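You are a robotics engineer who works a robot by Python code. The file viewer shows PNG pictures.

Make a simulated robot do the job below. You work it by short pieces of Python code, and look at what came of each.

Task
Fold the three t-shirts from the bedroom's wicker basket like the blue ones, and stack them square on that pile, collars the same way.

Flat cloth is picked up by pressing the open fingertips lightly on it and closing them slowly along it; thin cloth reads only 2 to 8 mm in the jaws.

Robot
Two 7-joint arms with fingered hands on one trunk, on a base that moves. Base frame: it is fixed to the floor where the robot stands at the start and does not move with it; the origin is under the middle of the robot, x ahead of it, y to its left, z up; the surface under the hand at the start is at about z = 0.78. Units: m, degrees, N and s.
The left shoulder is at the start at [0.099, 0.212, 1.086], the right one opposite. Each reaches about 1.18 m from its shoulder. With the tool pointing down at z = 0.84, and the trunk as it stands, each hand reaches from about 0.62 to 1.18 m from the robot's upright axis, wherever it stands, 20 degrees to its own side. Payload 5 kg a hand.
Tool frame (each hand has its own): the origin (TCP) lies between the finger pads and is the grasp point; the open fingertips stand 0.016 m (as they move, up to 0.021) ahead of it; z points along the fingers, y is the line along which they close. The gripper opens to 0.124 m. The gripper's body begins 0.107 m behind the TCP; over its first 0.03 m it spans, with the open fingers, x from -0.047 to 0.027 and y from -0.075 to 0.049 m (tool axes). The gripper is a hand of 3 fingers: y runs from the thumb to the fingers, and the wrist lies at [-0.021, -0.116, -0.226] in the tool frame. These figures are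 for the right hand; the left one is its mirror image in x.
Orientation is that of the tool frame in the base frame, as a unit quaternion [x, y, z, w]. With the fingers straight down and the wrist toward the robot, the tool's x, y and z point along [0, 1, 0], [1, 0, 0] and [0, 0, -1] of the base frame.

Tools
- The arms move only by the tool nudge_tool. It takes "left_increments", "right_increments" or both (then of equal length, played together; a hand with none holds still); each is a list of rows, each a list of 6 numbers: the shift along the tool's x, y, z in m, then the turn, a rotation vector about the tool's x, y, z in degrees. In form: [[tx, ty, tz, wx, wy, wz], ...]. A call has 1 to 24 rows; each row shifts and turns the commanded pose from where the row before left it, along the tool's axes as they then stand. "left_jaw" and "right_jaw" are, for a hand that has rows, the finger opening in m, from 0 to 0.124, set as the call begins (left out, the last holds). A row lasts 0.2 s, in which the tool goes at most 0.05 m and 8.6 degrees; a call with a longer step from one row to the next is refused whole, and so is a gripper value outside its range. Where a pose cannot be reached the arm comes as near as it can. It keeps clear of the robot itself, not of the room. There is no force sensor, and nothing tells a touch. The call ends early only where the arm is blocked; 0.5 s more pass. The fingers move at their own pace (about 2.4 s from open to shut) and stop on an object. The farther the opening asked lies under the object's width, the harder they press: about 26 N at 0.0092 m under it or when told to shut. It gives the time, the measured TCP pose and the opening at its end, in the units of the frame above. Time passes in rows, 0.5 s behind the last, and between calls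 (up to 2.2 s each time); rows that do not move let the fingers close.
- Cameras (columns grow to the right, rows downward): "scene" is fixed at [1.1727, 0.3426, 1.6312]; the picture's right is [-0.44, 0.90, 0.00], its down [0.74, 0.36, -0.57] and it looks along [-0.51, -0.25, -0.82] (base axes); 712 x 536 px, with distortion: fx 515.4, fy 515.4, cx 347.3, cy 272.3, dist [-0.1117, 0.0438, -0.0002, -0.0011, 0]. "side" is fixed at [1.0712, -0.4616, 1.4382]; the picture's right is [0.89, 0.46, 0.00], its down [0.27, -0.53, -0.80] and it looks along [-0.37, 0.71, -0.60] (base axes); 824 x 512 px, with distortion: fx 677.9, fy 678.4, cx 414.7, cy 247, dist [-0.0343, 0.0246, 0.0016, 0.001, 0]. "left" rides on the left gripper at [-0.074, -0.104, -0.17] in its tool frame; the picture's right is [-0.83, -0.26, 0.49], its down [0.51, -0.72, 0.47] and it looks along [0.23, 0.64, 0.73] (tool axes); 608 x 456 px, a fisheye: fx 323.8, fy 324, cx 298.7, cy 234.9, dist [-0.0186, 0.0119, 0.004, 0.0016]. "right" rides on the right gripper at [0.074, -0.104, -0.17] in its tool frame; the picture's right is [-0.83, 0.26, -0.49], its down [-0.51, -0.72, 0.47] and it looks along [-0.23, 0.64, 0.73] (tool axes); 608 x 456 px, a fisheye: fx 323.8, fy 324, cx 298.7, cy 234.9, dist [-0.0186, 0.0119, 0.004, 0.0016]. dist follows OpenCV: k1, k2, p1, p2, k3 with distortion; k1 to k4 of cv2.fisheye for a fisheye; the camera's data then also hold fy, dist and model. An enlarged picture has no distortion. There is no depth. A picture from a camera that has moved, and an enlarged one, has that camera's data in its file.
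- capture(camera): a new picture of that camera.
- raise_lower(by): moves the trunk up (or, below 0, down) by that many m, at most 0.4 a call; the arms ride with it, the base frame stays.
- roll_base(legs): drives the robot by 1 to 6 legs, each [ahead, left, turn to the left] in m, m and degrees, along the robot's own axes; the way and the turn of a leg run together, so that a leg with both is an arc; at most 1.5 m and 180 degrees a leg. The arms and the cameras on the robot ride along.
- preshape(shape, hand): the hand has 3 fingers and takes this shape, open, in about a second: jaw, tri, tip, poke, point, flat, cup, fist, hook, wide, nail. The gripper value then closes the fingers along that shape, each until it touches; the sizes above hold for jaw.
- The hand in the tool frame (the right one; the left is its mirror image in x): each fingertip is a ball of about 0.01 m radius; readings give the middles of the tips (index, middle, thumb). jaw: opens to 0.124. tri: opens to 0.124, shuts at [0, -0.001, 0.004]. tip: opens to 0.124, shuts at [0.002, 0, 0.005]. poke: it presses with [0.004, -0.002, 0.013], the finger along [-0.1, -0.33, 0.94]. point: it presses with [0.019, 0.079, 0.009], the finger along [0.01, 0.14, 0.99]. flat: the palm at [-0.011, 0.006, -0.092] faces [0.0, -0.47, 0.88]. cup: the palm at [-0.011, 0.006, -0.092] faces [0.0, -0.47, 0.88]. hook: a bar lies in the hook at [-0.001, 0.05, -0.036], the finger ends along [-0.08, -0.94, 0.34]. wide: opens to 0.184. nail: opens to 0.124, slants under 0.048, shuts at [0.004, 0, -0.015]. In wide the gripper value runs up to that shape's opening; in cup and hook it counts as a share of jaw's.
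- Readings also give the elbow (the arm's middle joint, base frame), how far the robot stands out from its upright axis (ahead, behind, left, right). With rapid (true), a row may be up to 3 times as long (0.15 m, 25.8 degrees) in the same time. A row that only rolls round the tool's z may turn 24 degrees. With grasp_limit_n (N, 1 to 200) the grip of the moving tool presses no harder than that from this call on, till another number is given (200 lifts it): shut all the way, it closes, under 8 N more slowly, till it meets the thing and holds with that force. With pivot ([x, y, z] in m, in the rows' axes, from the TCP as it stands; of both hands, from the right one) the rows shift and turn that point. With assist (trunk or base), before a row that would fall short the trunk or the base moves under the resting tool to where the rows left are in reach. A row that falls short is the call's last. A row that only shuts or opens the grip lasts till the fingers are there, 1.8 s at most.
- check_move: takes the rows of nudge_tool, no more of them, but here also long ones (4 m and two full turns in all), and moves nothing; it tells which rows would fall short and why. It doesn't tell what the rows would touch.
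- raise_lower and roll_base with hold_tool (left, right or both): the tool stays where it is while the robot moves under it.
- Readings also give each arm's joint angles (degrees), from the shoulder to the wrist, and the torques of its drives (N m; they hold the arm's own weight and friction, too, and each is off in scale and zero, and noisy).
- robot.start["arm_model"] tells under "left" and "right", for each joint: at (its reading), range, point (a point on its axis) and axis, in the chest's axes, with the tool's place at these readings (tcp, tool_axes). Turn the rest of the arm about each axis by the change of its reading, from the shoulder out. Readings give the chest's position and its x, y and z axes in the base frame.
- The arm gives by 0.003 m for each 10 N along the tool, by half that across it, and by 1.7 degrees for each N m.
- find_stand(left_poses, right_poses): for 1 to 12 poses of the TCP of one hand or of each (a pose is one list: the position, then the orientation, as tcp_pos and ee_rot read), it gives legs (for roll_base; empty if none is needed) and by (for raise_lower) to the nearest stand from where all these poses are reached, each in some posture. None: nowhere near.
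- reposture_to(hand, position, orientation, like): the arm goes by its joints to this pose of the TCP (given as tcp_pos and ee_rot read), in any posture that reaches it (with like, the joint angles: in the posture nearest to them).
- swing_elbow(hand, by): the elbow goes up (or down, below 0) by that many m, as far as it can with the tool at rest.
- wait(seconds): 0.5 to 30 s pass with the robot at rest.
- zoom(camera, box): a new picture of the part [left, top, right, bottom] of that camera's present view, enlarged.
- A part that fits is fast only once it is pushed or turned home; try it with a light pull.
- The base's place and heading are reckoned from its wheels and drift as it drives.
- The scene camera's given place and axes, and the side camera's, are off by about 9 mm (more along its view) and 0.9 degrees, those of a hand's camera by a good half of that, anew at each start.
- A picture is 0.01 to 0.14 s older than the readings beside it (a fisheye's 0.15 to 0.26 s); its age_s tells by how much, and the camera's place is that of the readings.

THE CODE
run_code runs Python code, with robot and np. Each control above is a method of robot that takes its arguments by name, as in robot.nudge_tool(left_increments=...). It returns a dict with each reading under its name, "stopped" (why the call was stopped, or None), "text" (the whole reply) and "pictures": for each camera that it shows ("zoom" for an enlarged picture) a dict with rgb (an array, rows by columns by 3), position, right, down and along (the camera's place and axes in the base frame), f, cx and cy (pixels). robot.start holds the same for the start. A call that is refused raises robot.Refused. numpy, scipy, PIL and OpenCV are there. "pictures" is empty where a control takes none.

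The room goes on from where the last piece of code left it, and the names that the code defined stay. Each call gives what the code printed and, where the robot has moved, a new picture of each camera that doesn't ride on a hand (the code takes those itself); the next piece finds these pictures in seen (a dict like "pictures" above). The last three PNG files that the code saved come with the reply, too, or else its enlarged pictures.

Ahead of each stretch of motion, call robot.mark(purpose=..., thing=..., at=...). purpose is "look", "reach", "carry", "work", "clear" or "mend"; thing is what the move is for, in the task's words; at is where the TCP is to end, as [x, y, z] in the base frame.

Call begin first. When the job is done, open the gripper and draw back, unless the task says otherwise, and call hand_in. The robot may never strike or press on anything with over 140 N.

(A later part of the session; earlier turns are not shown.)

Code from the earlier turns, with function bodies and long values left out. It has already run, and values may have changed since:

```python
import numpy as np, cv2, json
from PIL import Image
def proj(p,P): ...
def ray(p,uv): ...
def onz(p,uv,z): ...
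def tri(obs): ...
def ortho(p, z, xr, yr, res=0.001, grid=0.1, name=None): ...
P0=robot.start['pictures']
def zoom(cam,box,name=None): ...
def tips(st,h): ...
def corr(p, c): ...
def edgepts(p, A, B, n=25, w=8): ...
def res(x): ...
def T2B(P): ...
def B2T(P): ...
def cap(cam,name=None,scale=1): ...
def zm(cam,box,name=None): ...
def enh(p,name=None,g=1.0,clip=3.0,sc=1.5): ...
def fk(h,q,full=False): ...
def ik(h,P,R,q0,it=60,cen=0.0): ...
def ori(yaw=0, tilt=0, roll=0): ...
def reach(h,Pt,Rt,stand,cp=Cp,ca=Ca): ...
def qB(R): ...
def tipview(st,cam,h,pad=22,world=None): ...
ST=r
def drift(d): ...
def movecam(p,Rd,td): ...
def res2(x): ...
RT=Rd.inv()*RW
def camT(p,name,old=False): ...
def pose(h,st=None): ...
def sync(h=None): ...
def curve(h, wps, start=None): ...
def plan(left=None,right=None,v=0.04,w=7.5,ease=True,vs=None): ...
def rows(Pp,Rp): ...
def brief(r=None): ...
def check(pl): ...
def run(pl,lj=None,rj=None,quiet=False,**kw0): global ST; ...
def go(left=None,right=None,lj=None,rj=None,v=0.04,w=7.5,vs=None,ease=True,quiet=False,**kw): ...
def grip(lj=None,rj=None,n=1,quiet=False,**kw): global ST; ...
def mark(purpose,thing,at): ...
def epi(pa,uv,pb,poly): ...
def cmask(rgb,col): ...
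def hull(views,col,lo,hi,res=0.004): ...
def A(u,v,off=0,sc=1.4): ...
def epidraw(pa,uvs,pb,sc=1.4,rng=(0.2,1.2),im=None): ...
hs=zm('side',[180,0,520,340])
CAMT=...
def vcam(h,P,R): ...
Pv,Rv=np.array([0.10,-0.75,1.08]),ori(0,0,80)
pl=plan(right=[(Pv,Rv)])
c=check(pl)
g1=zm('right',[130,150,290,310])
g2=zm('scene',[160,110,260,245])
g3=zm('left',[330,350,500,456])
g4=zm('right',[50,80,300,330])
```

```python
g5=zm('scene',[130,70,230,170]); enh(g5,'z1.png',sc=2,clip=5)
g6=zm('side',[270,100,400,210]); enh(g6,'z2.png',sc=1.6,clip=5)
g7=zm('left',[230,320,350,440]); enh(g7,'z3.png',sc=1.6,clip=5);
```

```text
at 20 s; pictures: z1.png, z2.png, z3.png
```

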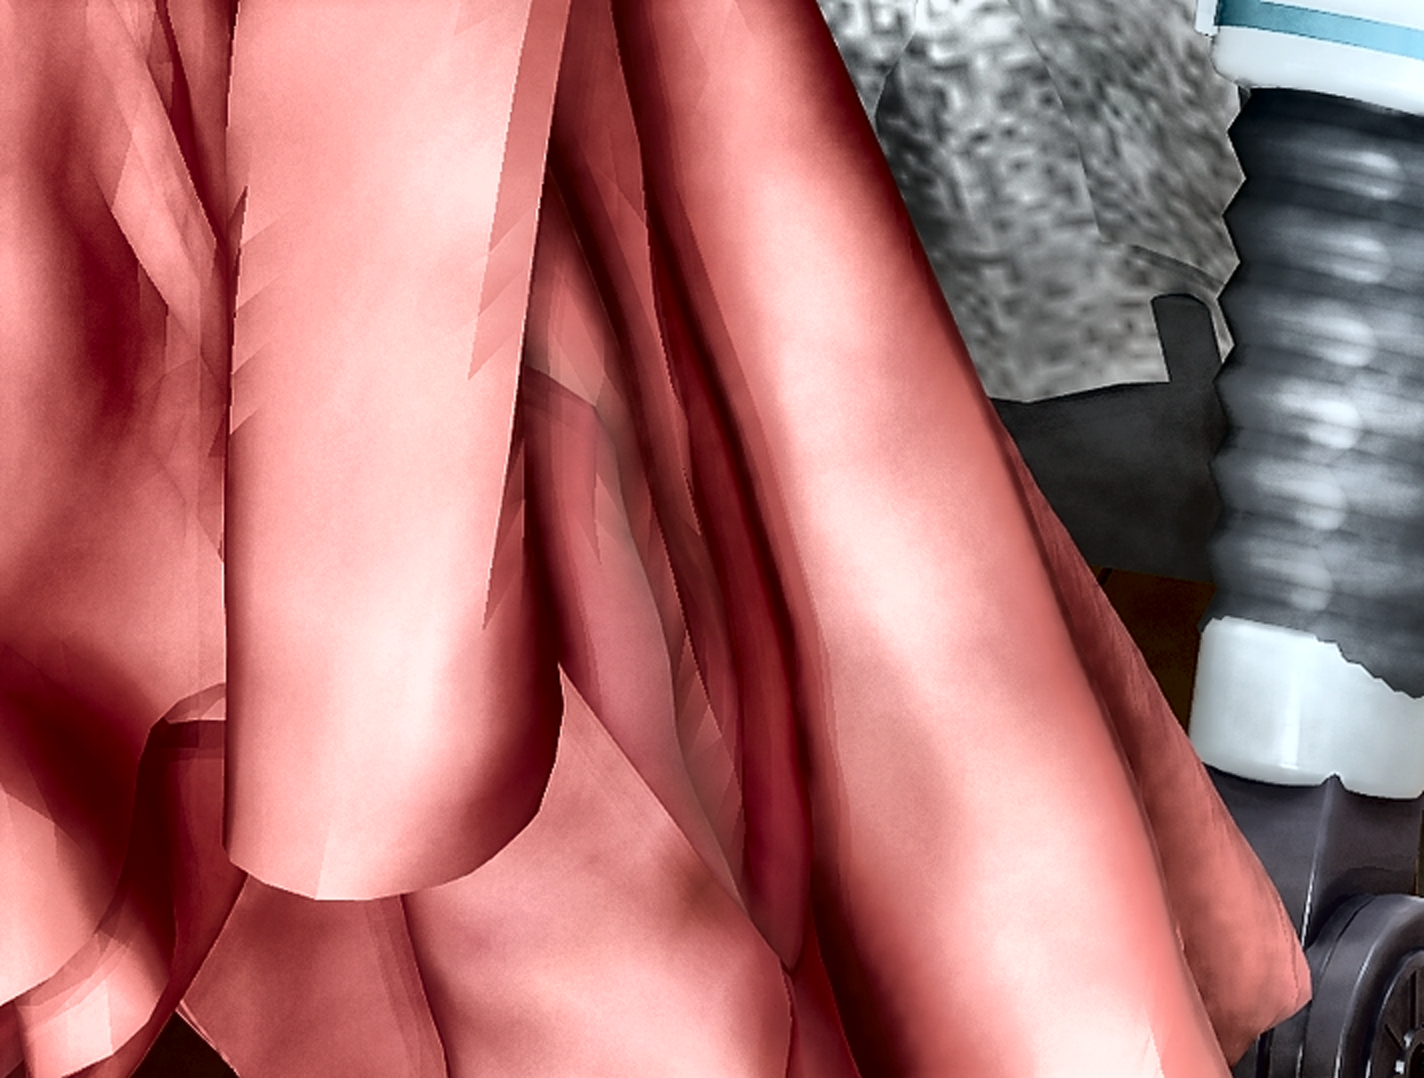

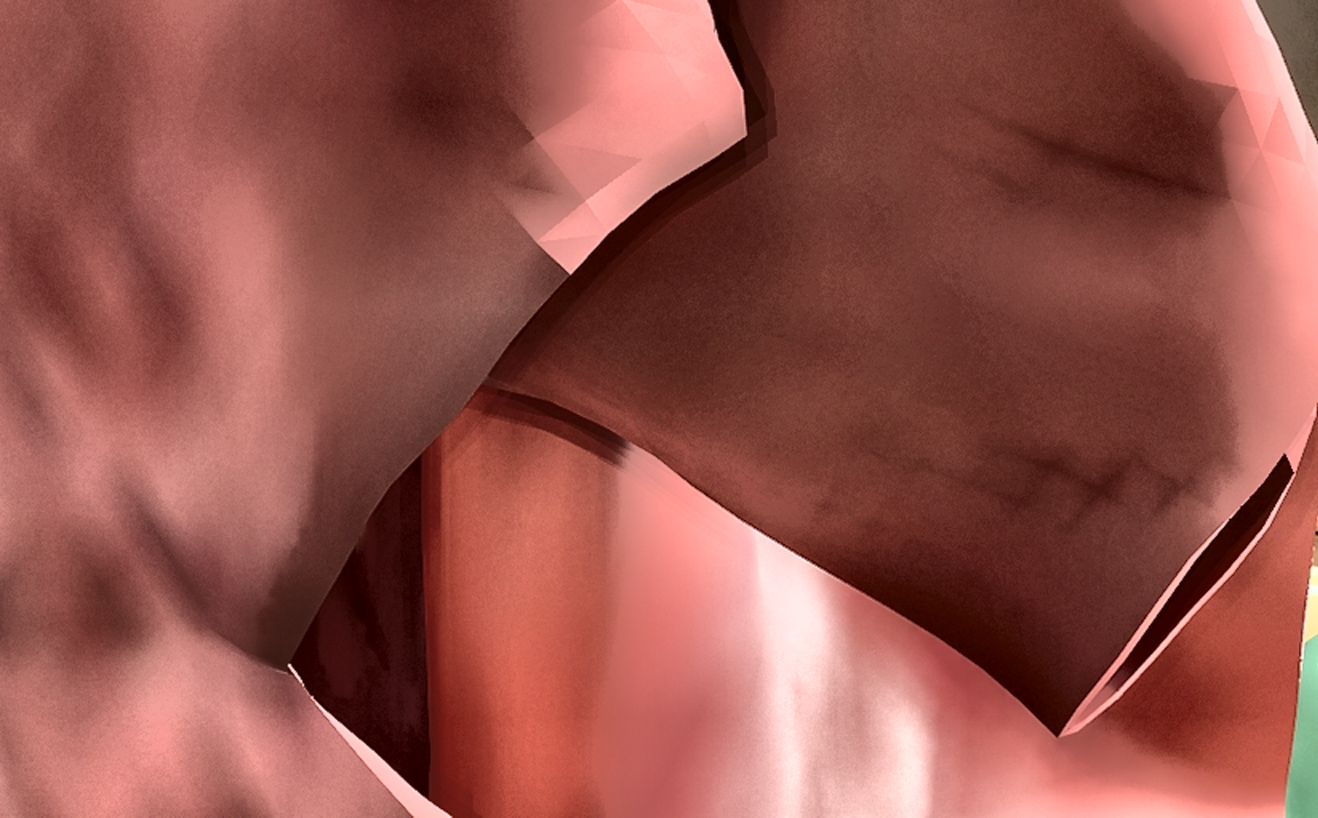

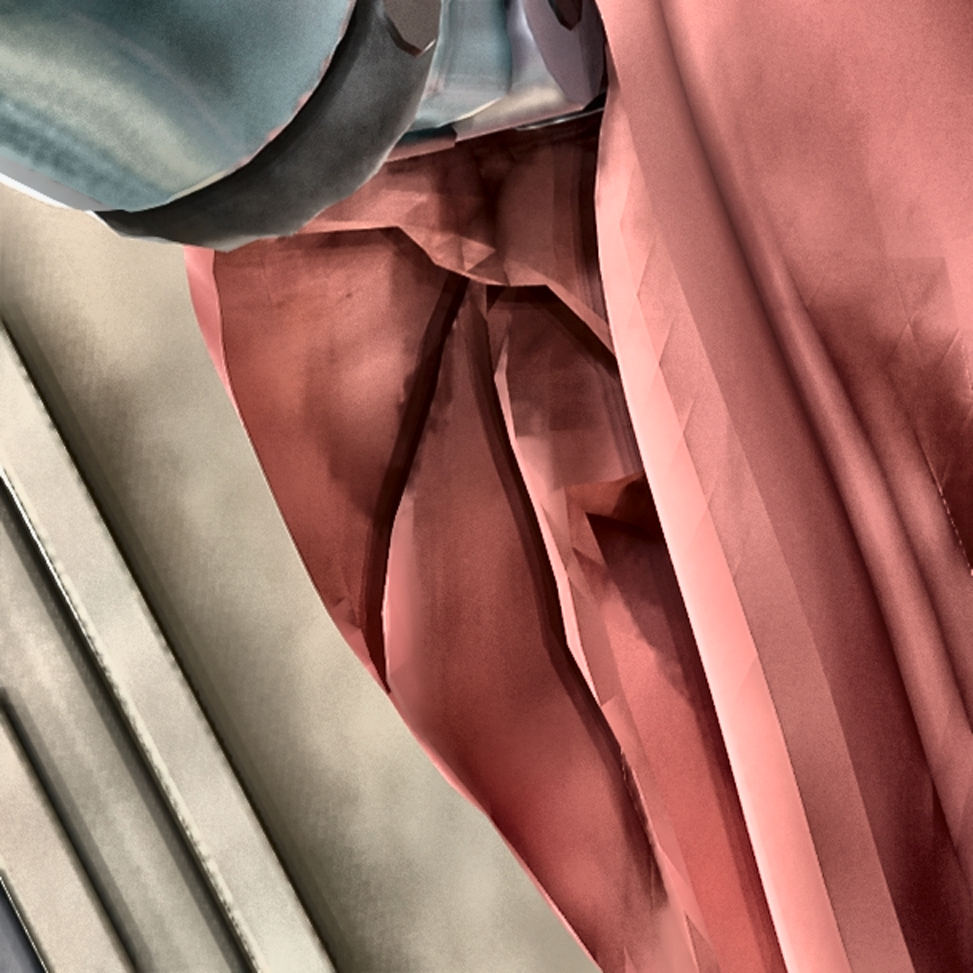

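```python
Rg=ori(35,0,85); G=np.array([0.237,-0.619,1.10]); zt_=Rg.apply([0,0,1])
wp=[((0.22,-0.745,1.09),ori(22,0,83)),(G-0.06*zt_,Rg),(G,Rg)]
pl=plan(right=wp,vs=[0.04,0.035,0.025]); c=check(pl)
check(plan(right=wp+[((0.25,-0.66,1.46),ori(10,0,70))]))
mark('reach','sleeve of the red t-shirt',G)
run(pl)
zm('side',[150,100,450,380],'z1.png'); zm('right',[200,200,400,400],'z2.png');
```

```text
check: every row is in reach
right fingertips at the last pose, as now bent (base frame): [[0.815, -0.1, 1.107], [0.817, -0.102, 1.083], [0.771, -0.155, 1.099]]
check: every row is in reach
right fingertips at the last pose, as now bent (base frame): [[0.848, -0.145, 1.465], [0.852, -0.153, 1.443], [0.786, -0.178, 1.459]]
t=22.9 stop=None
 left p=[ 0.2496 -0.5502  1.3599] err=[-0.4 -0.2 -0.1] 0.1deg open=0.0000 q=[ 83  36  -3 112  76 -64  -2] el=[-0.09 -0.26  1.  ]
 right p=[ 0.2354 -0.6196  1.0999] err=[-1.6 -0.6 -0.1] 0.2deg open=0.0505 q=[ 75  16 -30  89 104 -62  35] el=[-0.07 -1.07  0.9 ]
at 24 s; pictures: scene, side, z1.png, z2.png
```

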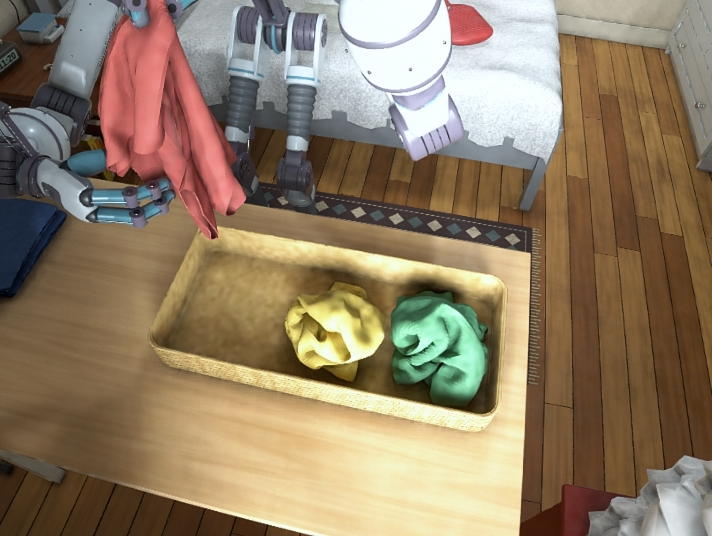

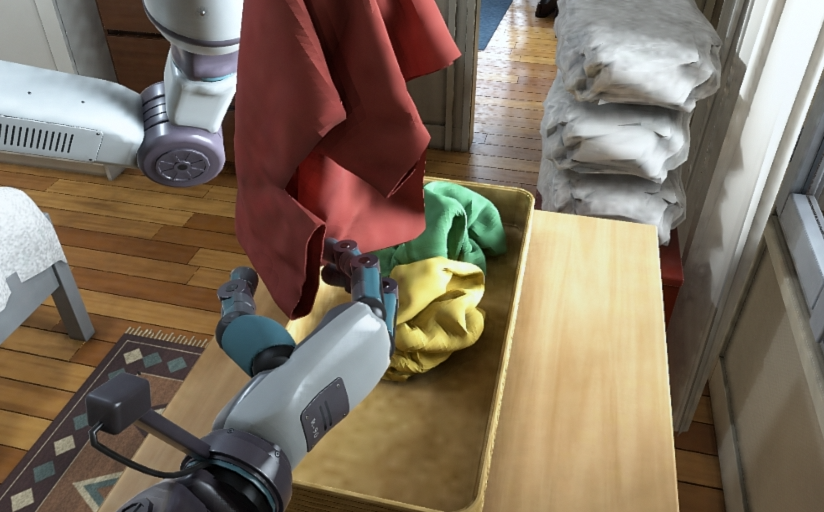

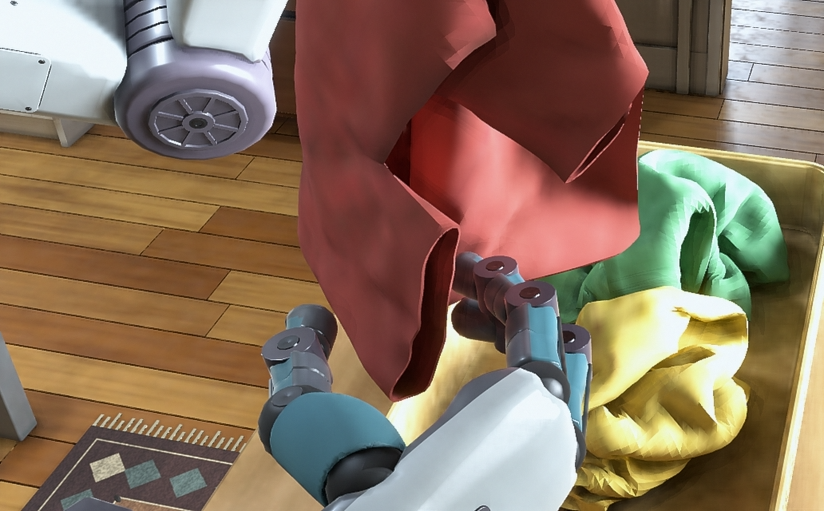

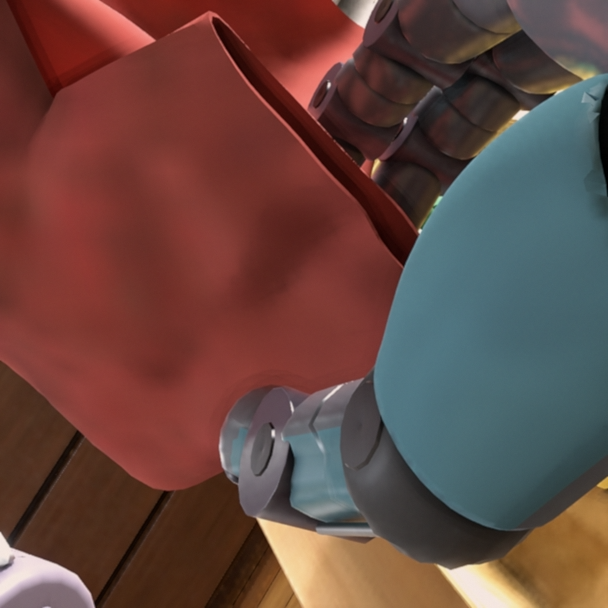

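```python
grip(rj=0.0,n=4); print(ST['right_fingertips'])
mark('work','red t-shirt: shake it out',(0.25,-0.66,1.46))
go(left=[((0.24,-0.46,1.29),ori(-30,40,-25))],right=[((0.245,-0.69,1.26),ori(20,0,78))],v=0.035)
zm('scene',[0,0,330,250],'z1.png');
```

```text
t=26.7 stop=None
 left p=[ 0.2497 -0.5501  1.3598] err=[-0.3 -0.1 -0.2] 0.1deg open=0.0000 q=[ 83  36  -3 112  76 -64  -2] el=[-0.09 -0.26  1.  ]
 right p=[ 0.2358 -0.6195  1.0999] err=[-1.2 -0.5 -0.1] 0.3deg open=0.0000 q=[ 76  16 -30  89 104 -62  35] el=[-0.07 -1.07  0.9 ]
[[0.0087, 0.0047, 0.0062], [-0.0158, 0.0024, 0.0045], [0.0005, -0.0122, 0.0038]]
t=28.8 stop=None
 left p=[ 0.2403 -0.4588  1.2881] err=[ 0.3  1.2 -1.9] 0.3deg open=0.0000 q=[ 77  43   2 112  74 -74  23] el=[-0.14 -0.21  0.99]
 right p=[ 0.2449 -0.6894  1.2588] err=[-0.1  0.6 -1.2] 0.3deg open=0.0000 q=[ 87  26 -29 101  91 -59  61] el=[-0.04 -1.16  0.99]
at 29 s; pictures: scene, side, z1.png
```

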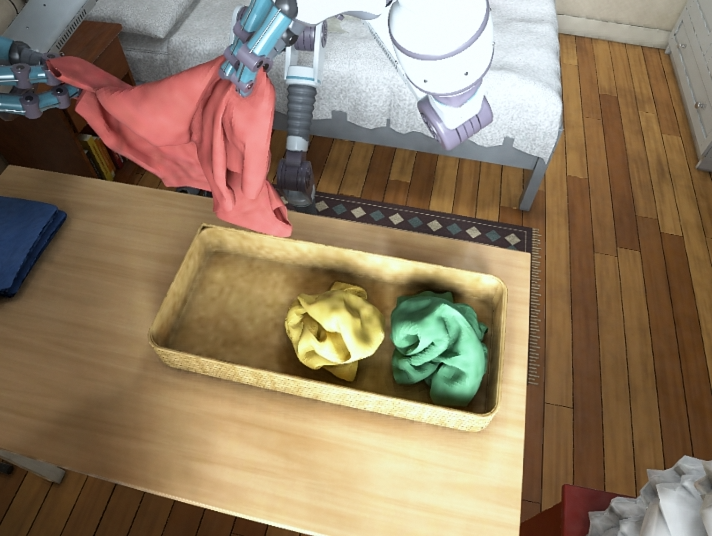

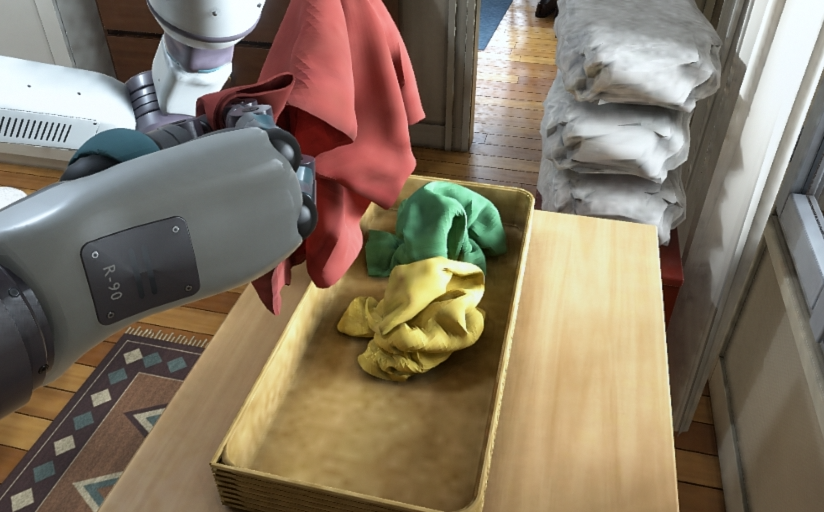

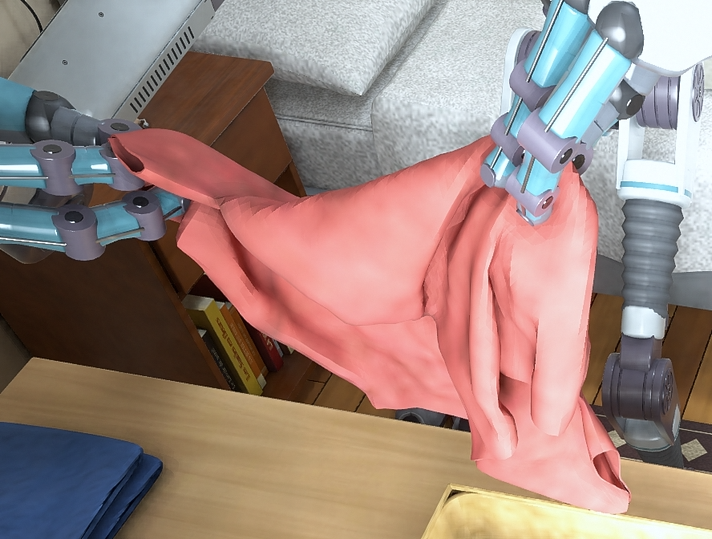

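```python
pl=plan(left=[((0.24,-0.46,1.29),ori(-25,25,-30)),((0.21,-0.34,1.22),ori(-10,10,-55)),((0.19,-0.35,1.10),ori(0,0,-75))],
        right=[((0.245,-0.68,1.29),ori(20,0,76)),((0.25,-0.65,1.41),ori(15,0,72)),((0.25,-0.60,1.47),ori(10,0,70))],vs=[0.008,0.035,0.035],w=6); c=check(pl)
if 'every row' in c['text']:
    run(pl,lj=0.05)
    cap('left','z1.png',1.5)
```

```text
check: every row is in reach
left fingertips at the last pose, as now bent (base frame): [[0.693, 0.114, 1.108], [0.69, 0.121, 1.083], [0.677, 0.114, 1.096]]
right fingertips at the last pose, as now bent (base frame): [[0.806, -0.1, 1.475], [0.806, -0.109, 1.452], [0.793, -0.109, 1.467]]
t=34.9 stop=None
 left p=[ 0.1892 -0.3495  1.1004] err=[-0.8  0.5  0.4] 0.4deg open=0.0507 q=[ 50  37  23 101  97 -82  37] el=[-0.26 -0.23  0.86]
 right p=[ 0.2495 -0.6012  1.4697] err=[-0.5 -1.2 -0.3] 0.1deg open=0.0000 q=[114  18 -37  92  76 -67  83] el=[ 0.04 -1.08  1.19]
at 35 s; pictures: scene, side, z1.png
```

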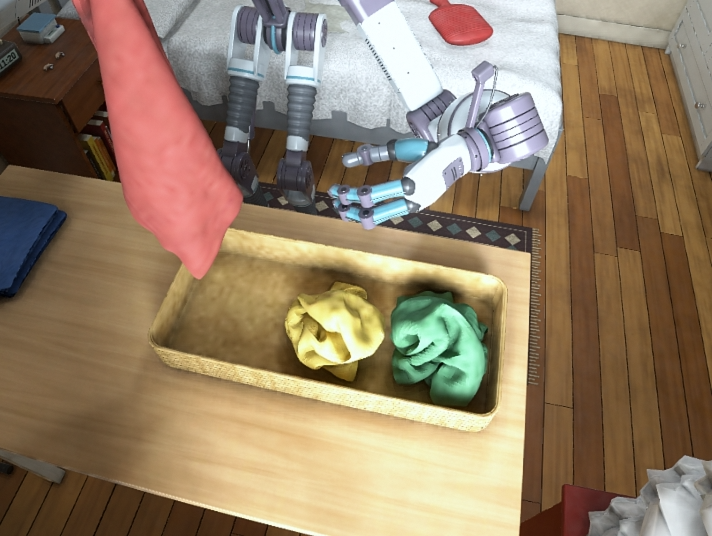

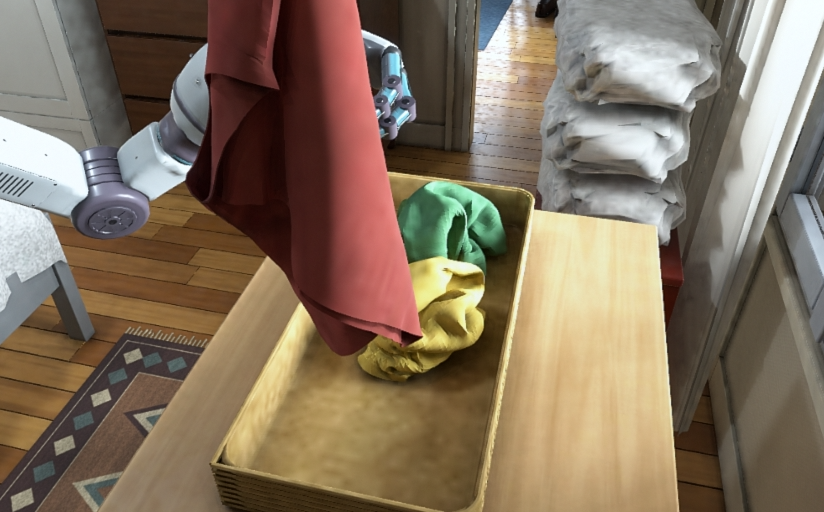

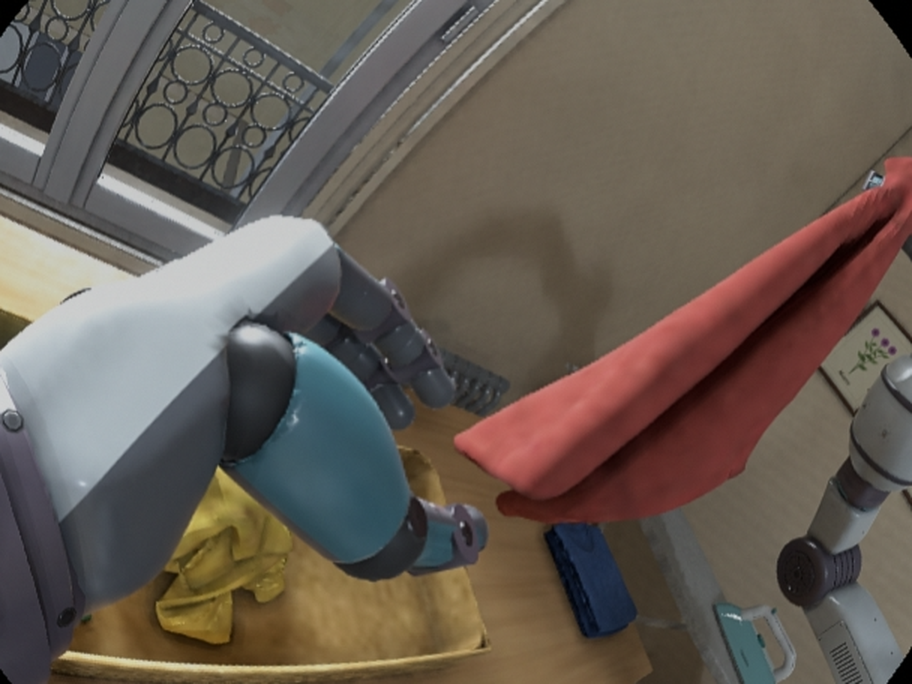

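```python
h1=zm('side',[170,150,450,370]); enh(h1,'z1.png',sc=1.8)
h2=zm('side',[170,0,450,210]); 
h3=zm('scene',[90,130,270,290]); 
Image.fromarray(np.hstack([enh(h2,sc=1.1)[:560],enh(h3,sc=1.1)[:560]])).save('z2.png')
h4=zm('left',[285,190,545,400]); enh(h4,'z3.png',sc=1.8);
```

```text
at 39 s; pictures: z1.png, z2.png, z3.png
```

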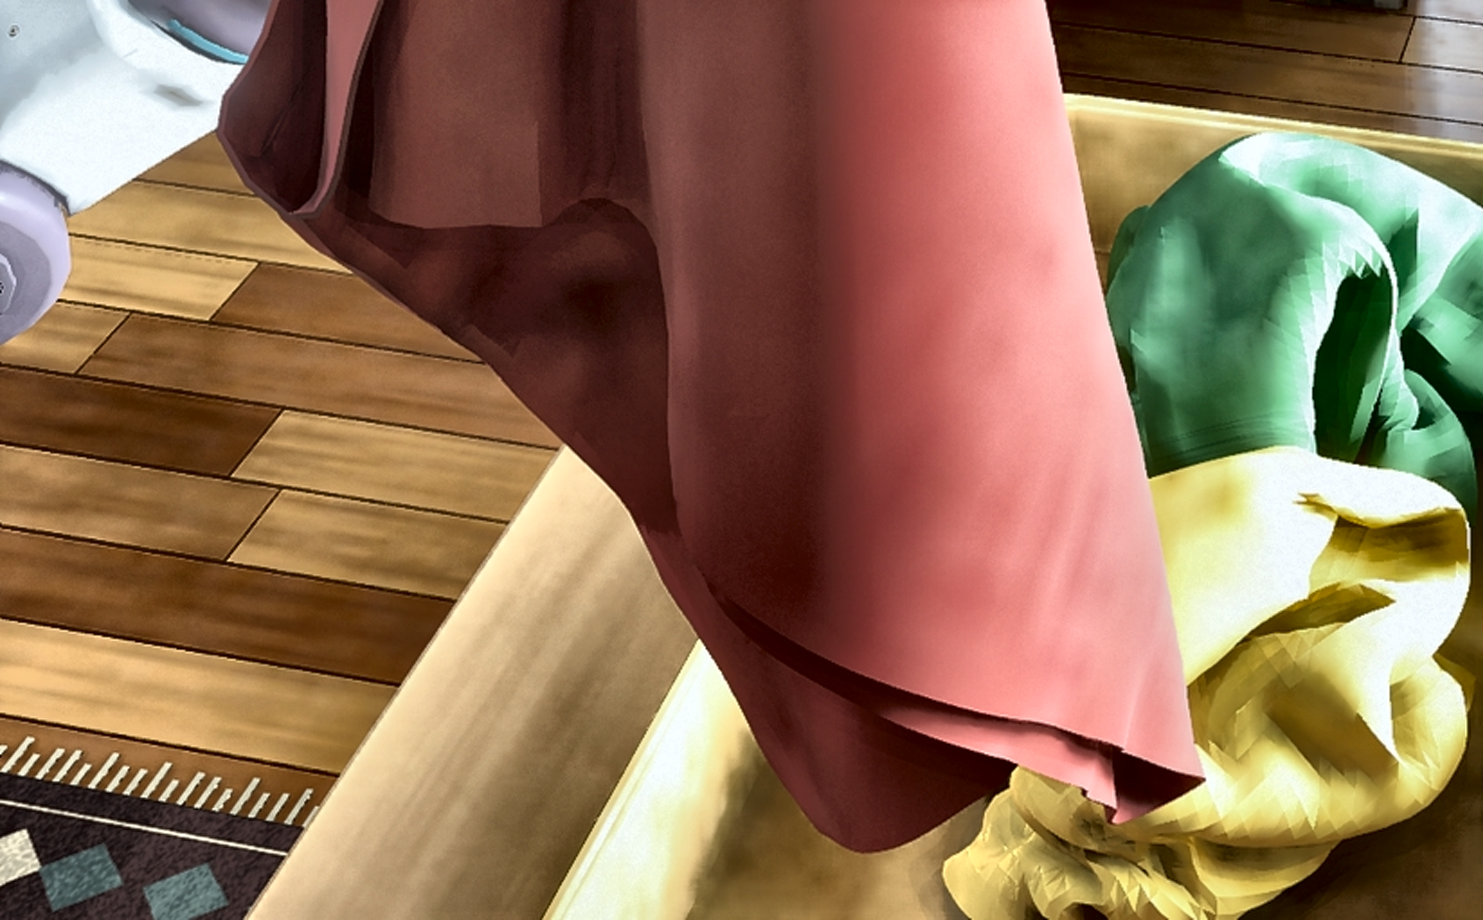

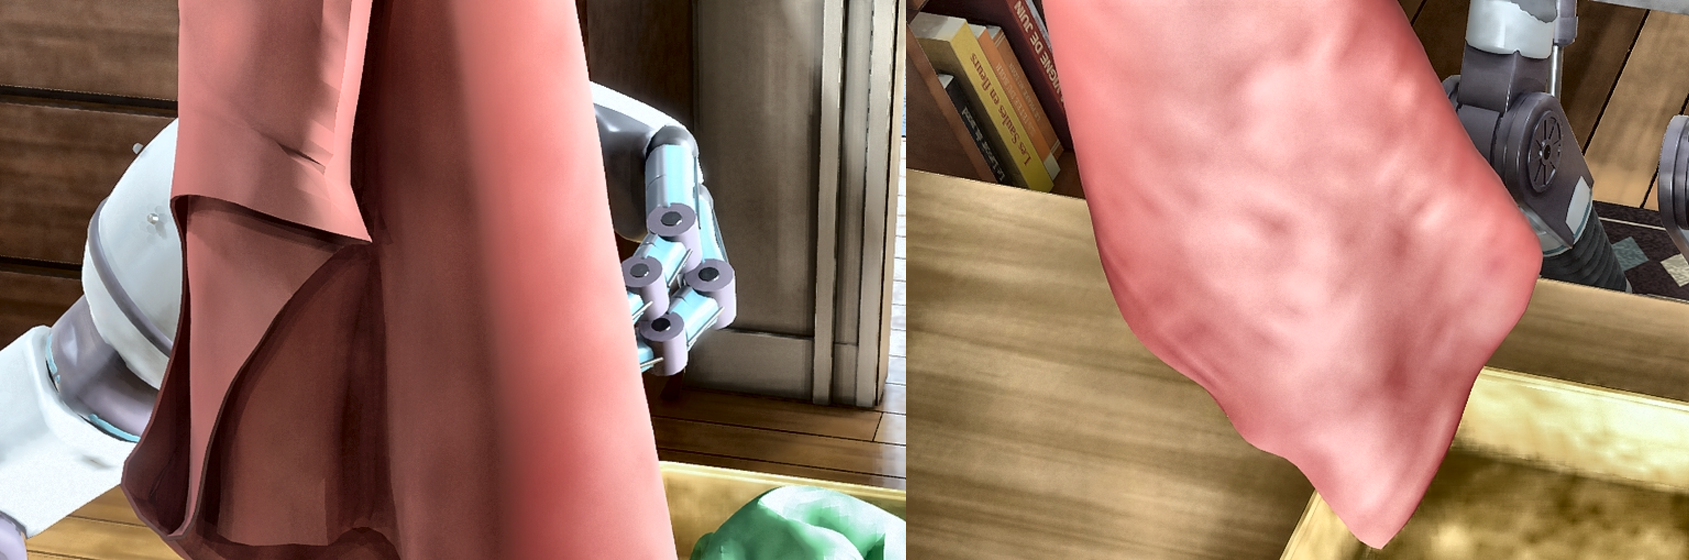

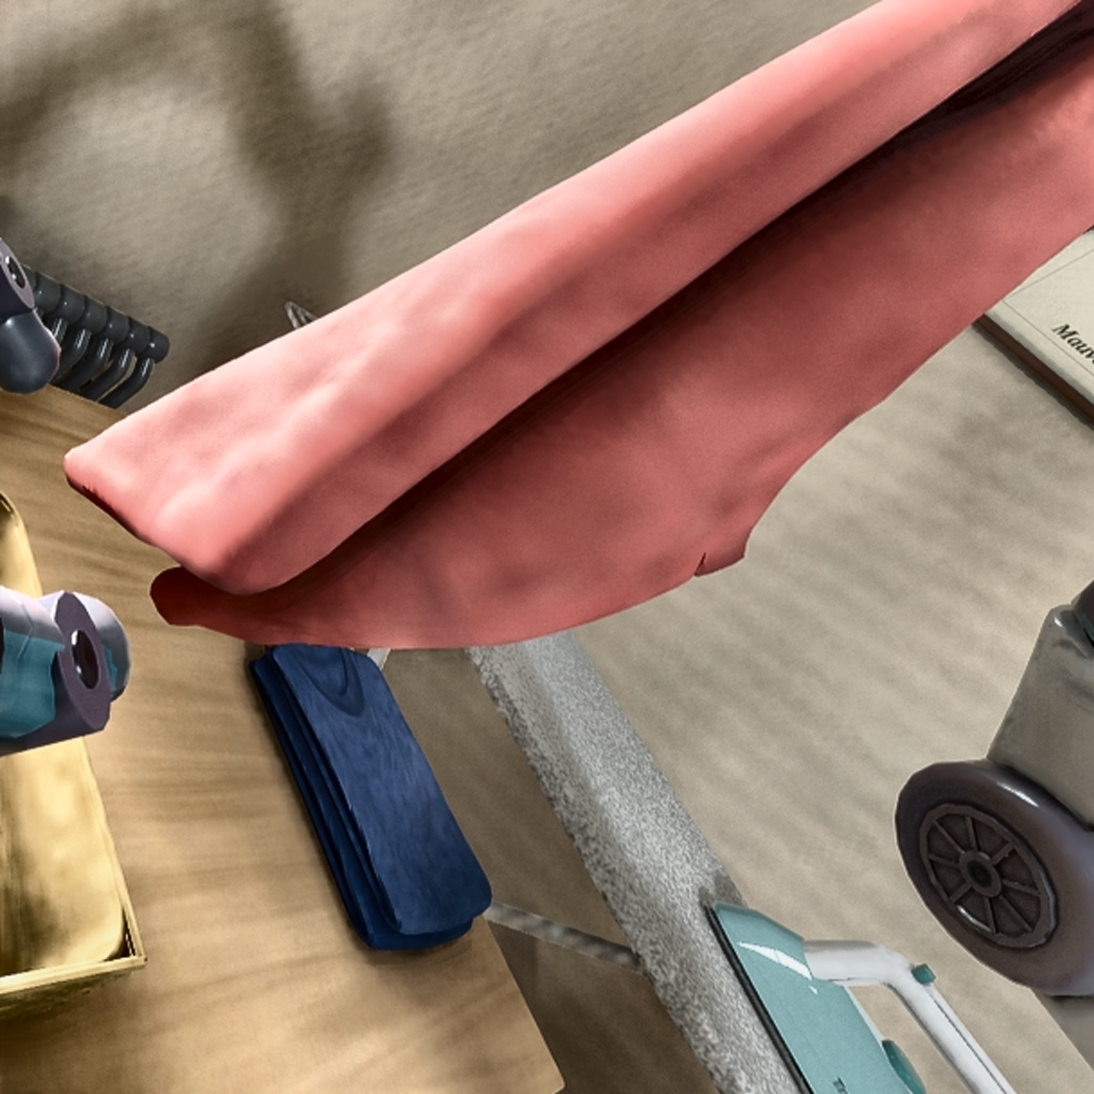

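```python
hold=pose('right')[0]
def T3(nm,*o):
    X,e=tri(o); print(nm,X.round(3),e,'d=%.3f'%np.linalg.norm(X-hold)); return X
s=1.8
T3('P1',(h1,(1200/s,778/s)),(h3,(472/1.1,545/1.1)),(h4,(68/s,465/s)))
T3('P1b',(h3,(472/1.1,545/1.1)),(h4,(68/s,465/s)))
T3('P1c',(h1,(1115/s,822/s)),(h4,(130/s,535/s)))
T3('P1d',(h1,(1115/s,822/s)),(h3,(472/1.1,545/1.1)))
T3('P2',(h1,(860/s,850/s)),(h4,(155/s,600/s)))
T3('neck2',(h1,(305/s,215/s)),(h4,(697/s,575/s)))
T3('neck',(h1,(220/s,125/s)),(h4,(745/s,555/s)))
T3('bulge',(h3,(635/1.1,265/1.1)),(h4,(240/s,590/s)))
Image.fromarray(epidraw(h1,np.array([(1200,778),(1115,822),(860,850),(680,520),(600,200),(375,210)])/s,h4,sc=1.8)).save('z1.png')
Image.fromarray(epidraw(h1,np.array([(1200,778),(1115,822),(860,850),(680,520),(600,200),(375,210)])/s,h3,sc=1.8)).save('z2.png')
print('iron',[onz(h4,(720/s,910/s),z).round(2) for z in (0.85,0.9)],[onz(h4,(925/s,970/s),z).round(2) for z in (0.95,1.0)])
```

```text
P1 [ 0.322 -0.548  0.978] [0.0049, 0.0012, 0.0051] d=0.500
P1b [ 0.32  -0.552  0.973] [0.0009, 0.0009] d=0.504
P1c [ 0.296 -0.572  0.98 ] [0.0155, 0.0155] d=0.493
P1d [ 0.311 -0.554  0.967] [0.0046, 0.0046] d=0.509
P2 [ 0.252 -0.583  0.975] [0.0025, 0.0025] d=0.495
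neck2 [ 0.172 -0.627  1.167] [0.0074, 0.0074] d=0.313
neck [ 0.168 -0.631  1.186] [0.0026, 0.0026] d=0.297
bulge [ 0.209 -0.508  1.051] [0.0085, 0.0085] d=0.431
iron [array([[ 0.06, -1.71,  0.85]]), array([[ 0.07, -1.5 ,  0.9 ]])] [array([[-0.06, -2.03,  0.95]]), array([[-0.03, -1.68,  1.  ]])]
at 39 s; pictures: z1.png, z2.png
```

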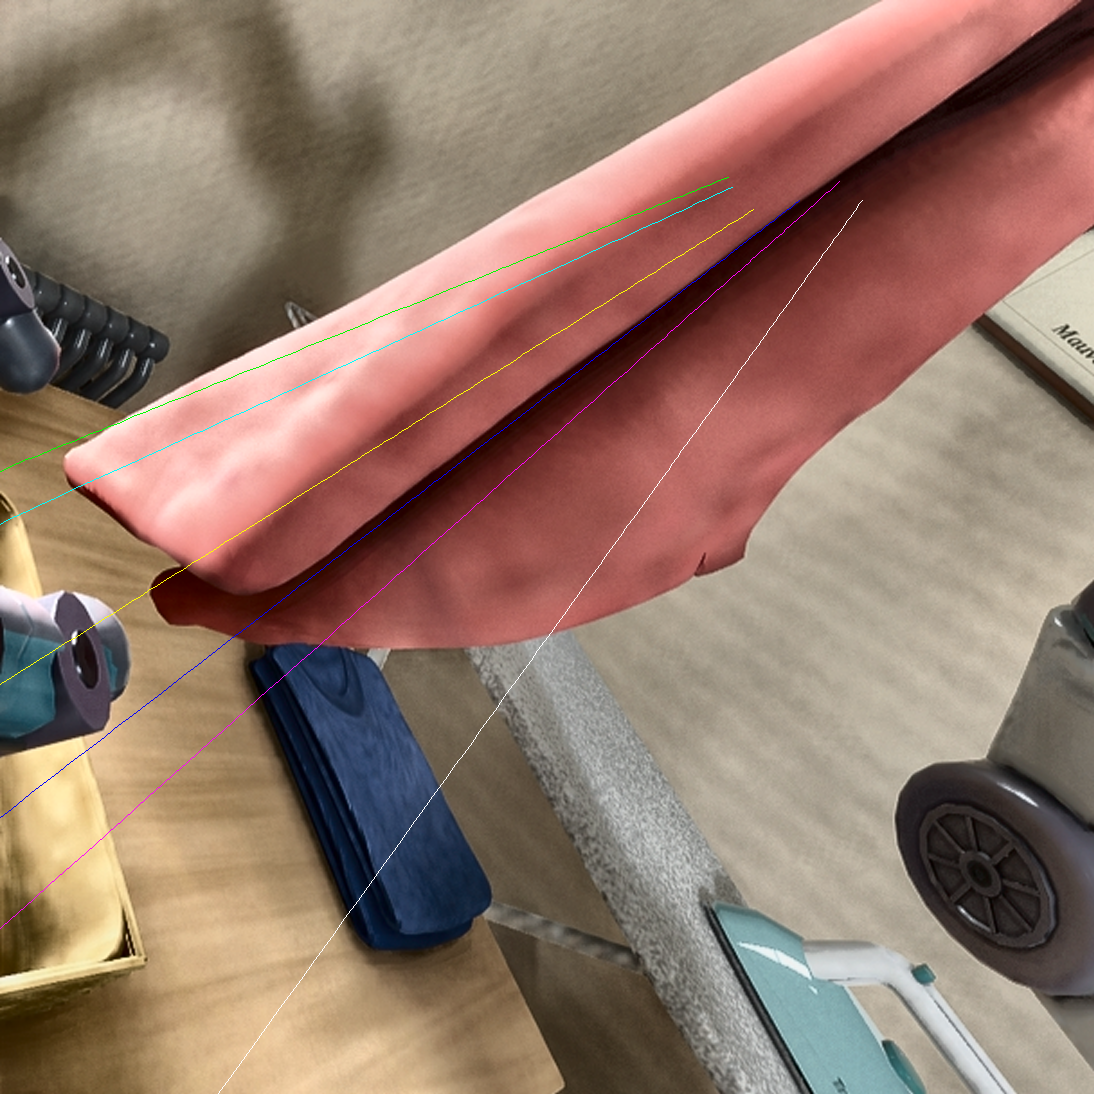

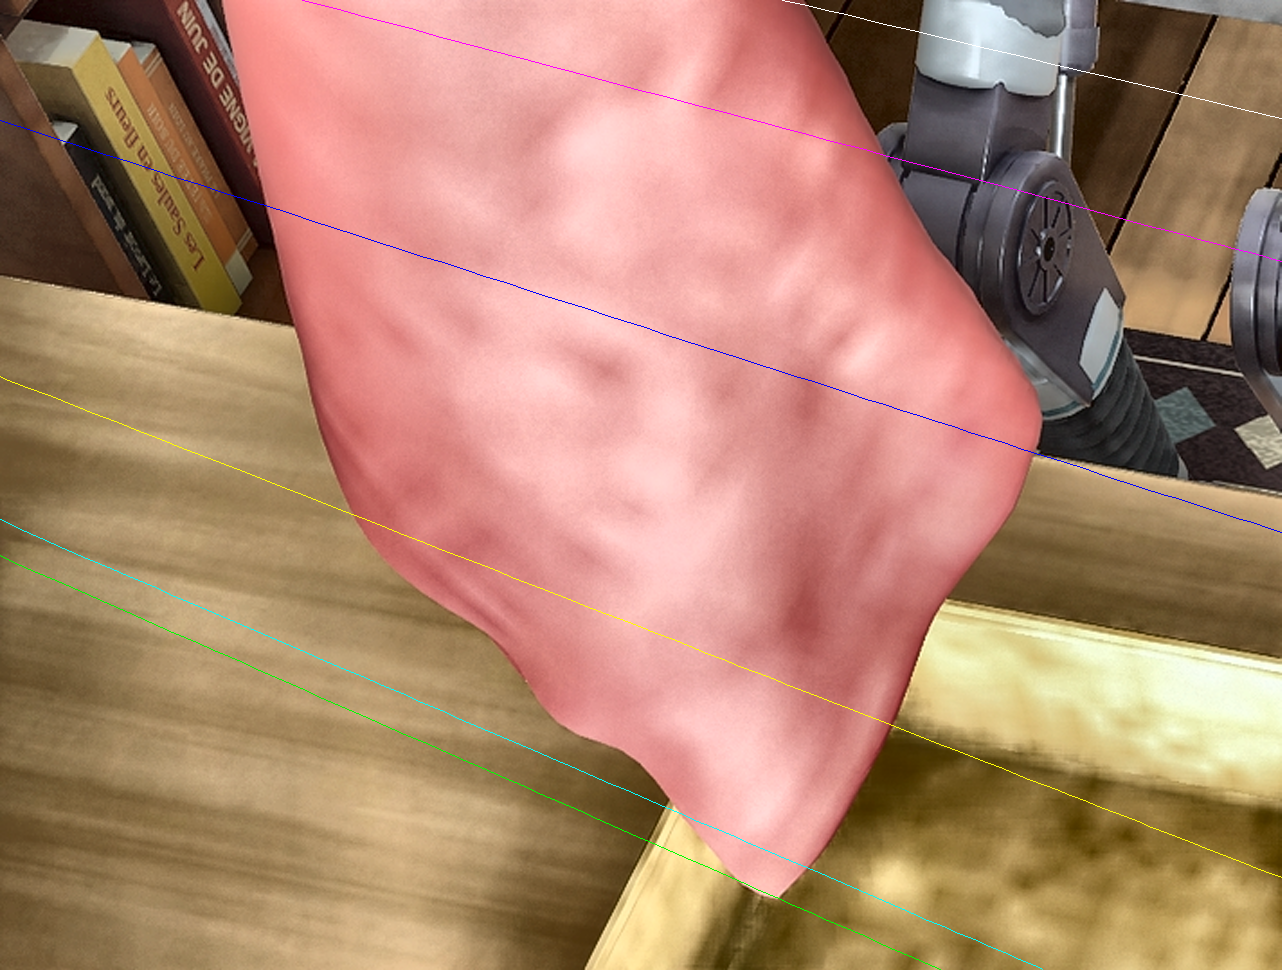

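```python
def chest():
    return B2T(ST['chest position']), RT.inv().as_matrix()@np.array(ST['chest axes']).T
def iks(h,P,R,q0=None,cen=0.2):
    cp,ca=chest(); q,e=ik(h,ca.T@(np.array(P)-cp),ca.T@R.as_matrix(),ST[h+'_joint angles'] if q0 is None else q0,cen=cen)
    pts=fk(h,q,True)[2]@ca.T+cp
    return q,e,pts
def show(h,P,R,q0=None):
    q,e,pts=iks(h,P,R,q0); print(h,np.round(P,2),'e=%.4f'%e,q.round().astype(int),'el',pts[3].round(2),'wr',pts[5].round(2)); return q
for yaw in (-70,-90,-110):
    for roll in (45,70,95):
        print(yaw,roll,end=' '); show('right',(0.34,-0.66,1.47),ori(yaw,0,roll))
for yaw in (40,60,80,100):
    print(yaw,end=' '); show('left',(0.28,-0.65,1.10),ori(yaw,0,-85))
    print(yaw,end=' '); show('left',np.array((0.28,-0.65,1.10))-0.1*ori(yaw,0,-85).apply([0,0,1]),ori(yaw,0,-85))
c=check(plan(right=[((0.34,-0.66,1.47),ori(-95,0,70))]))
```

```text
-70 45 right [ 0.34 -0.66  1.47] e=0.0003 [ 149    8  -79   75   56 -110  137] el [-0.01 -0.99  1.44] wr [ 0.14 -0.61  1.61]
-70 70 right [ 0.34 -0.66  1.47] e=0.0003 [ 123    4  -51   91    6 -114  132] el [ 0.06 -0.97  1.25] wr [ 0.09 -0.63  1.53]
-70 95 right [ 0.34 -0.66  1.47] e=0.0002 [100  -7 -36  99 -33 -93 126] el [ 0.03 -0.88  1.07] wr [ 0.09 -0.63  1.43]
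-90 45 right [ 0.34 -0.66  1.47] e=0.0000 [ 158   -1  -95   61   69 -115  150] el [-0.04 -0.92  1.49] wr [ 0.17 -0.54  1.61]
-90 70 right [ 0.34 -0.66  1.47] e=0.0000 [ 153    4  -93   79   47 -115  168] el [-0.02 -0.96  1.46] wr [ 0.12 -0.54  1.53]
-90 95 right [ 0.34 -0.66  1.47] e=0.0002 [ 102  -15  -37   87  -54 -101  128] el [ 0.02 -0.82  1.09] wr [ 0.12 -0.54  1.43]
-110 45 right [ 0.34 -0.66  1.47] e=0.0000 [ 165  -17 -125   39   96 -115  154] el [-0.09 -0.79  1.51] wr [ 0.22 -0.49  1.61]
-110 70 right [ 0.34 -0.66  1.47] e=0.0206 [ 163  -12 -117   55   72 -115  172] el [-0.07 -0.83  1.51] wr [ 0.19 -0.47  1.54]
-110 95 right [ 0.34 -0.66  1.47] e=0.0000 [ 106  -23  -34   70  -73 -108  131] el [ 0.01 -0.76  1.13] wr [ 0.17 -0.48  1.43]
40 left [ 0.28 -0.65  1.1 ] e=0.0001 [ 49   9  -7 127  11 -57  91] el [-0.23 -0.47  0.76] wr [ 0.05 -0.55  1.1 ]
40 left [ 0.22 -0.57  1.11] e=0.0001 [ 42  14   3 135  22 -61  88] el [-0.28 -0.42  0.76] wr [-0.02 -0.47  1.11]
60 left [ 0.28 -0.65  1.1 ] e=0.0001 [ 48   1 -15 128 -23 -64 105] el [-0.24 -0.53  0.76] wr [ 0.03 -0.64  1.1 ]
60 left [ 0.19 -0.6   1.11] e=0.0002 [ 41   4 -10 141 -17 -68 101] el [-0.3  -0.51  0.74] wr [-0.06 -0.59  1.11]
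80 left [ 0.28 -0.65  1.1 ] e=0.0001 [ 50  -4 -23 123 -53 -74 118] el [-0.22 -0.59  0.77] wr [ 0.04 -0.72  1.1 ]
80 left [ 0.18 -0.63  1.11] e=0.0001 [ 43  -4 -26 137 -55 -77 113] el [-0.28 -0.58  0.74] wr [-0.06 -0.71  1.11]
100 left [ 0.28 -0.65  1.1 ] e=0.0001 [ 55  -9 -28 112 -74 -87 128] el [-0.19 -0.63  0.79] wr [ 0.08 -0.8   1.1 ]
100 left [ 0.18 -0.67  1.11] e=0.0001 [ 48 -11 -34 124 -81 -91 122] el [-0.25 -0.65  0.77] wr [-0.02 -0.82  1.11]
check: every row is in reach
right fingertips at the last pose, as now bent (base frame): [[0.915, -0.148, 1.475], [0.906, -0.146, 1.452], [0.908, -0.134, 1.467]]
at 42 s; pictures: scene, side
```

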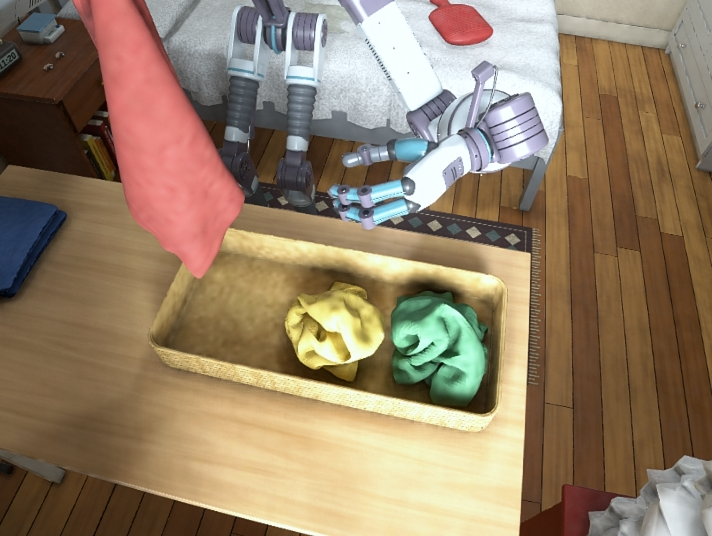

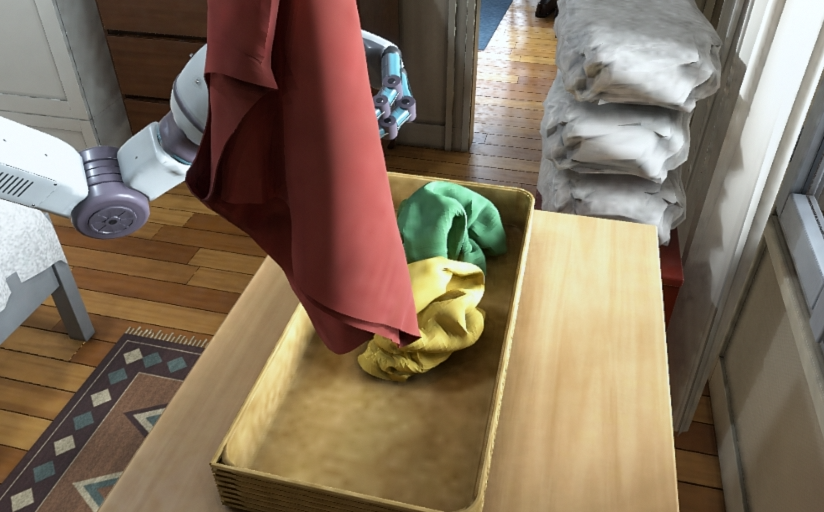

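```python
pl=plan(right=[((0.31,-0.62,1.50),ori(-35,0,78)),((0.36,-0.63,1.53),ori(-90,0,85))],left=[((0.15,-0.44,1.13),ori(25,0,-80)),((0.15,-0.60,1.14),ori(65,0,-85))],w=6.5); c=check(pl)
if 'every row' in c['text']:
    mark('reach','hem corner of the red t-shirt',(0.15,-0.60,1.14))
    run(pl)
    ST=robot.wait(seconds=1.0)
    cap('left','z1.png',1.5)
```

```text
check: left hand would fall short: row 13, 14, 15, 16, 17, 18 (row 13: joint 4 at its end (1 is at the shoulder); short by 0.015 m and 4.0 degrees; the last pose is in reach with the trunk moved by 0.1 m; with assist the robot looks for a place from which the rows are in reach)
left fingertips at the last pose, as now bent (base frame): [[0.719, -0.1, 1.147], [0.718, -0.098, 1.124], [0.703, -0.168, 1.14]]
right fingertips at the last pose, as now bent (base frame): [[0.925, -0.114, 1.537], [0.923, -0.111, 1.512], [0.92, -0.1, 1.528]]
at 44 s; pictures: scene, side
```

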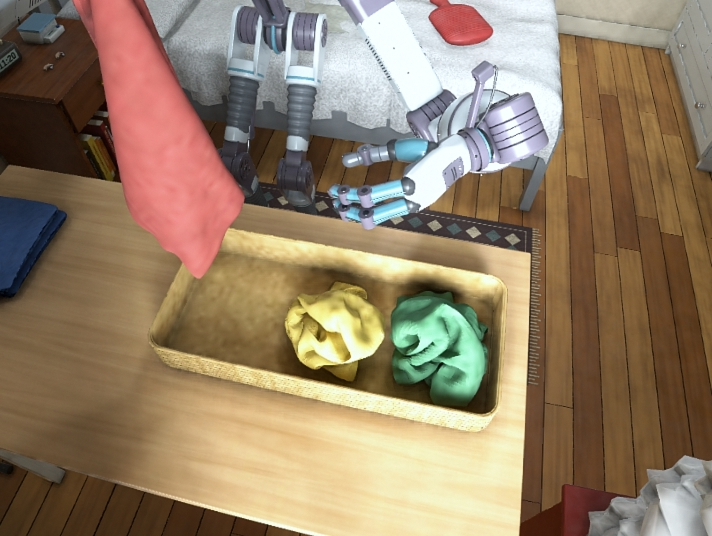

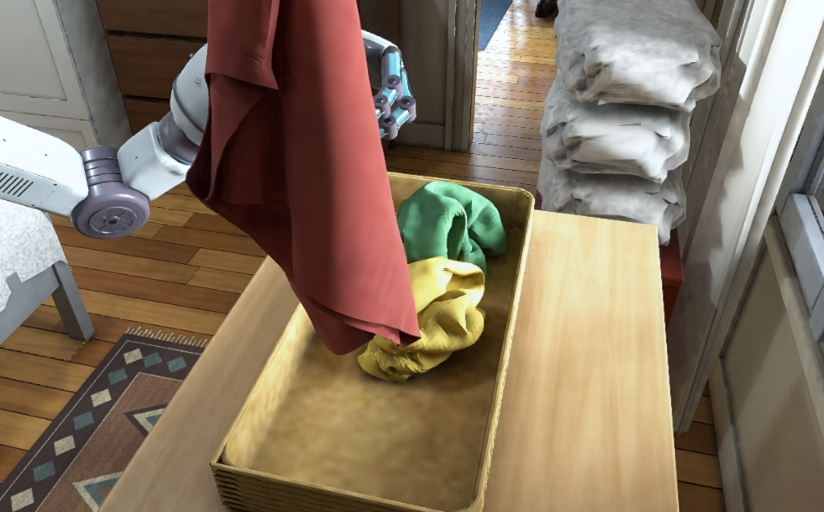

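```python
pl=plan(right=[((0.35,-0.62,1.50),ori(-35,0,78)),((0.41,-0.63,1.53),ori(-90,0,85))],left=[((0.19,-0.43,1.13),ori(25,0,-80)),((0.21,-0.60,1.14),ori(65,0,-85))],w=6.5); c=check(pl)
if 'every row' in c['text']:
    mark('reach','hem corner of the red t-shirt',(0.21,-0.60,1.14))
    run(pl)
    cap('left','z1.png',1.5)
```

```text
check: every row is in reach
left fingertips at the last pose, as now bent (base frame): [[0.778, -0.086, 1.147], [0.776, -0.084, 1.124], [0.761, -0.154, 1.139]]
right fingertips at the last pose, as now bent (base frame): [[0.974, -0.102, 1.537], [0.971, -0.1, 1.512], [0.969, -0.088, 1.528]]
t=50.9 stop=None
 left p=[ 0.2104 -0.6003  1.1398] err=[ 0.4 -0.3 -0.2] 0.4deg open=0.0506 q=[ 49  10 -17 140 -24 -78 110] el=[-0.23 -0.47  0.76]
 right p=[ 0.4088 -0.6301  1.5293] err=[-1.2 -0.1 -0.7] 0.3deg open=0.0000 q=[ 137   -5  -70   64    3 -110  153] el=[ 0.03 -0.89  1.34]
at 51 s; pictures: scene, side, z1.png
```

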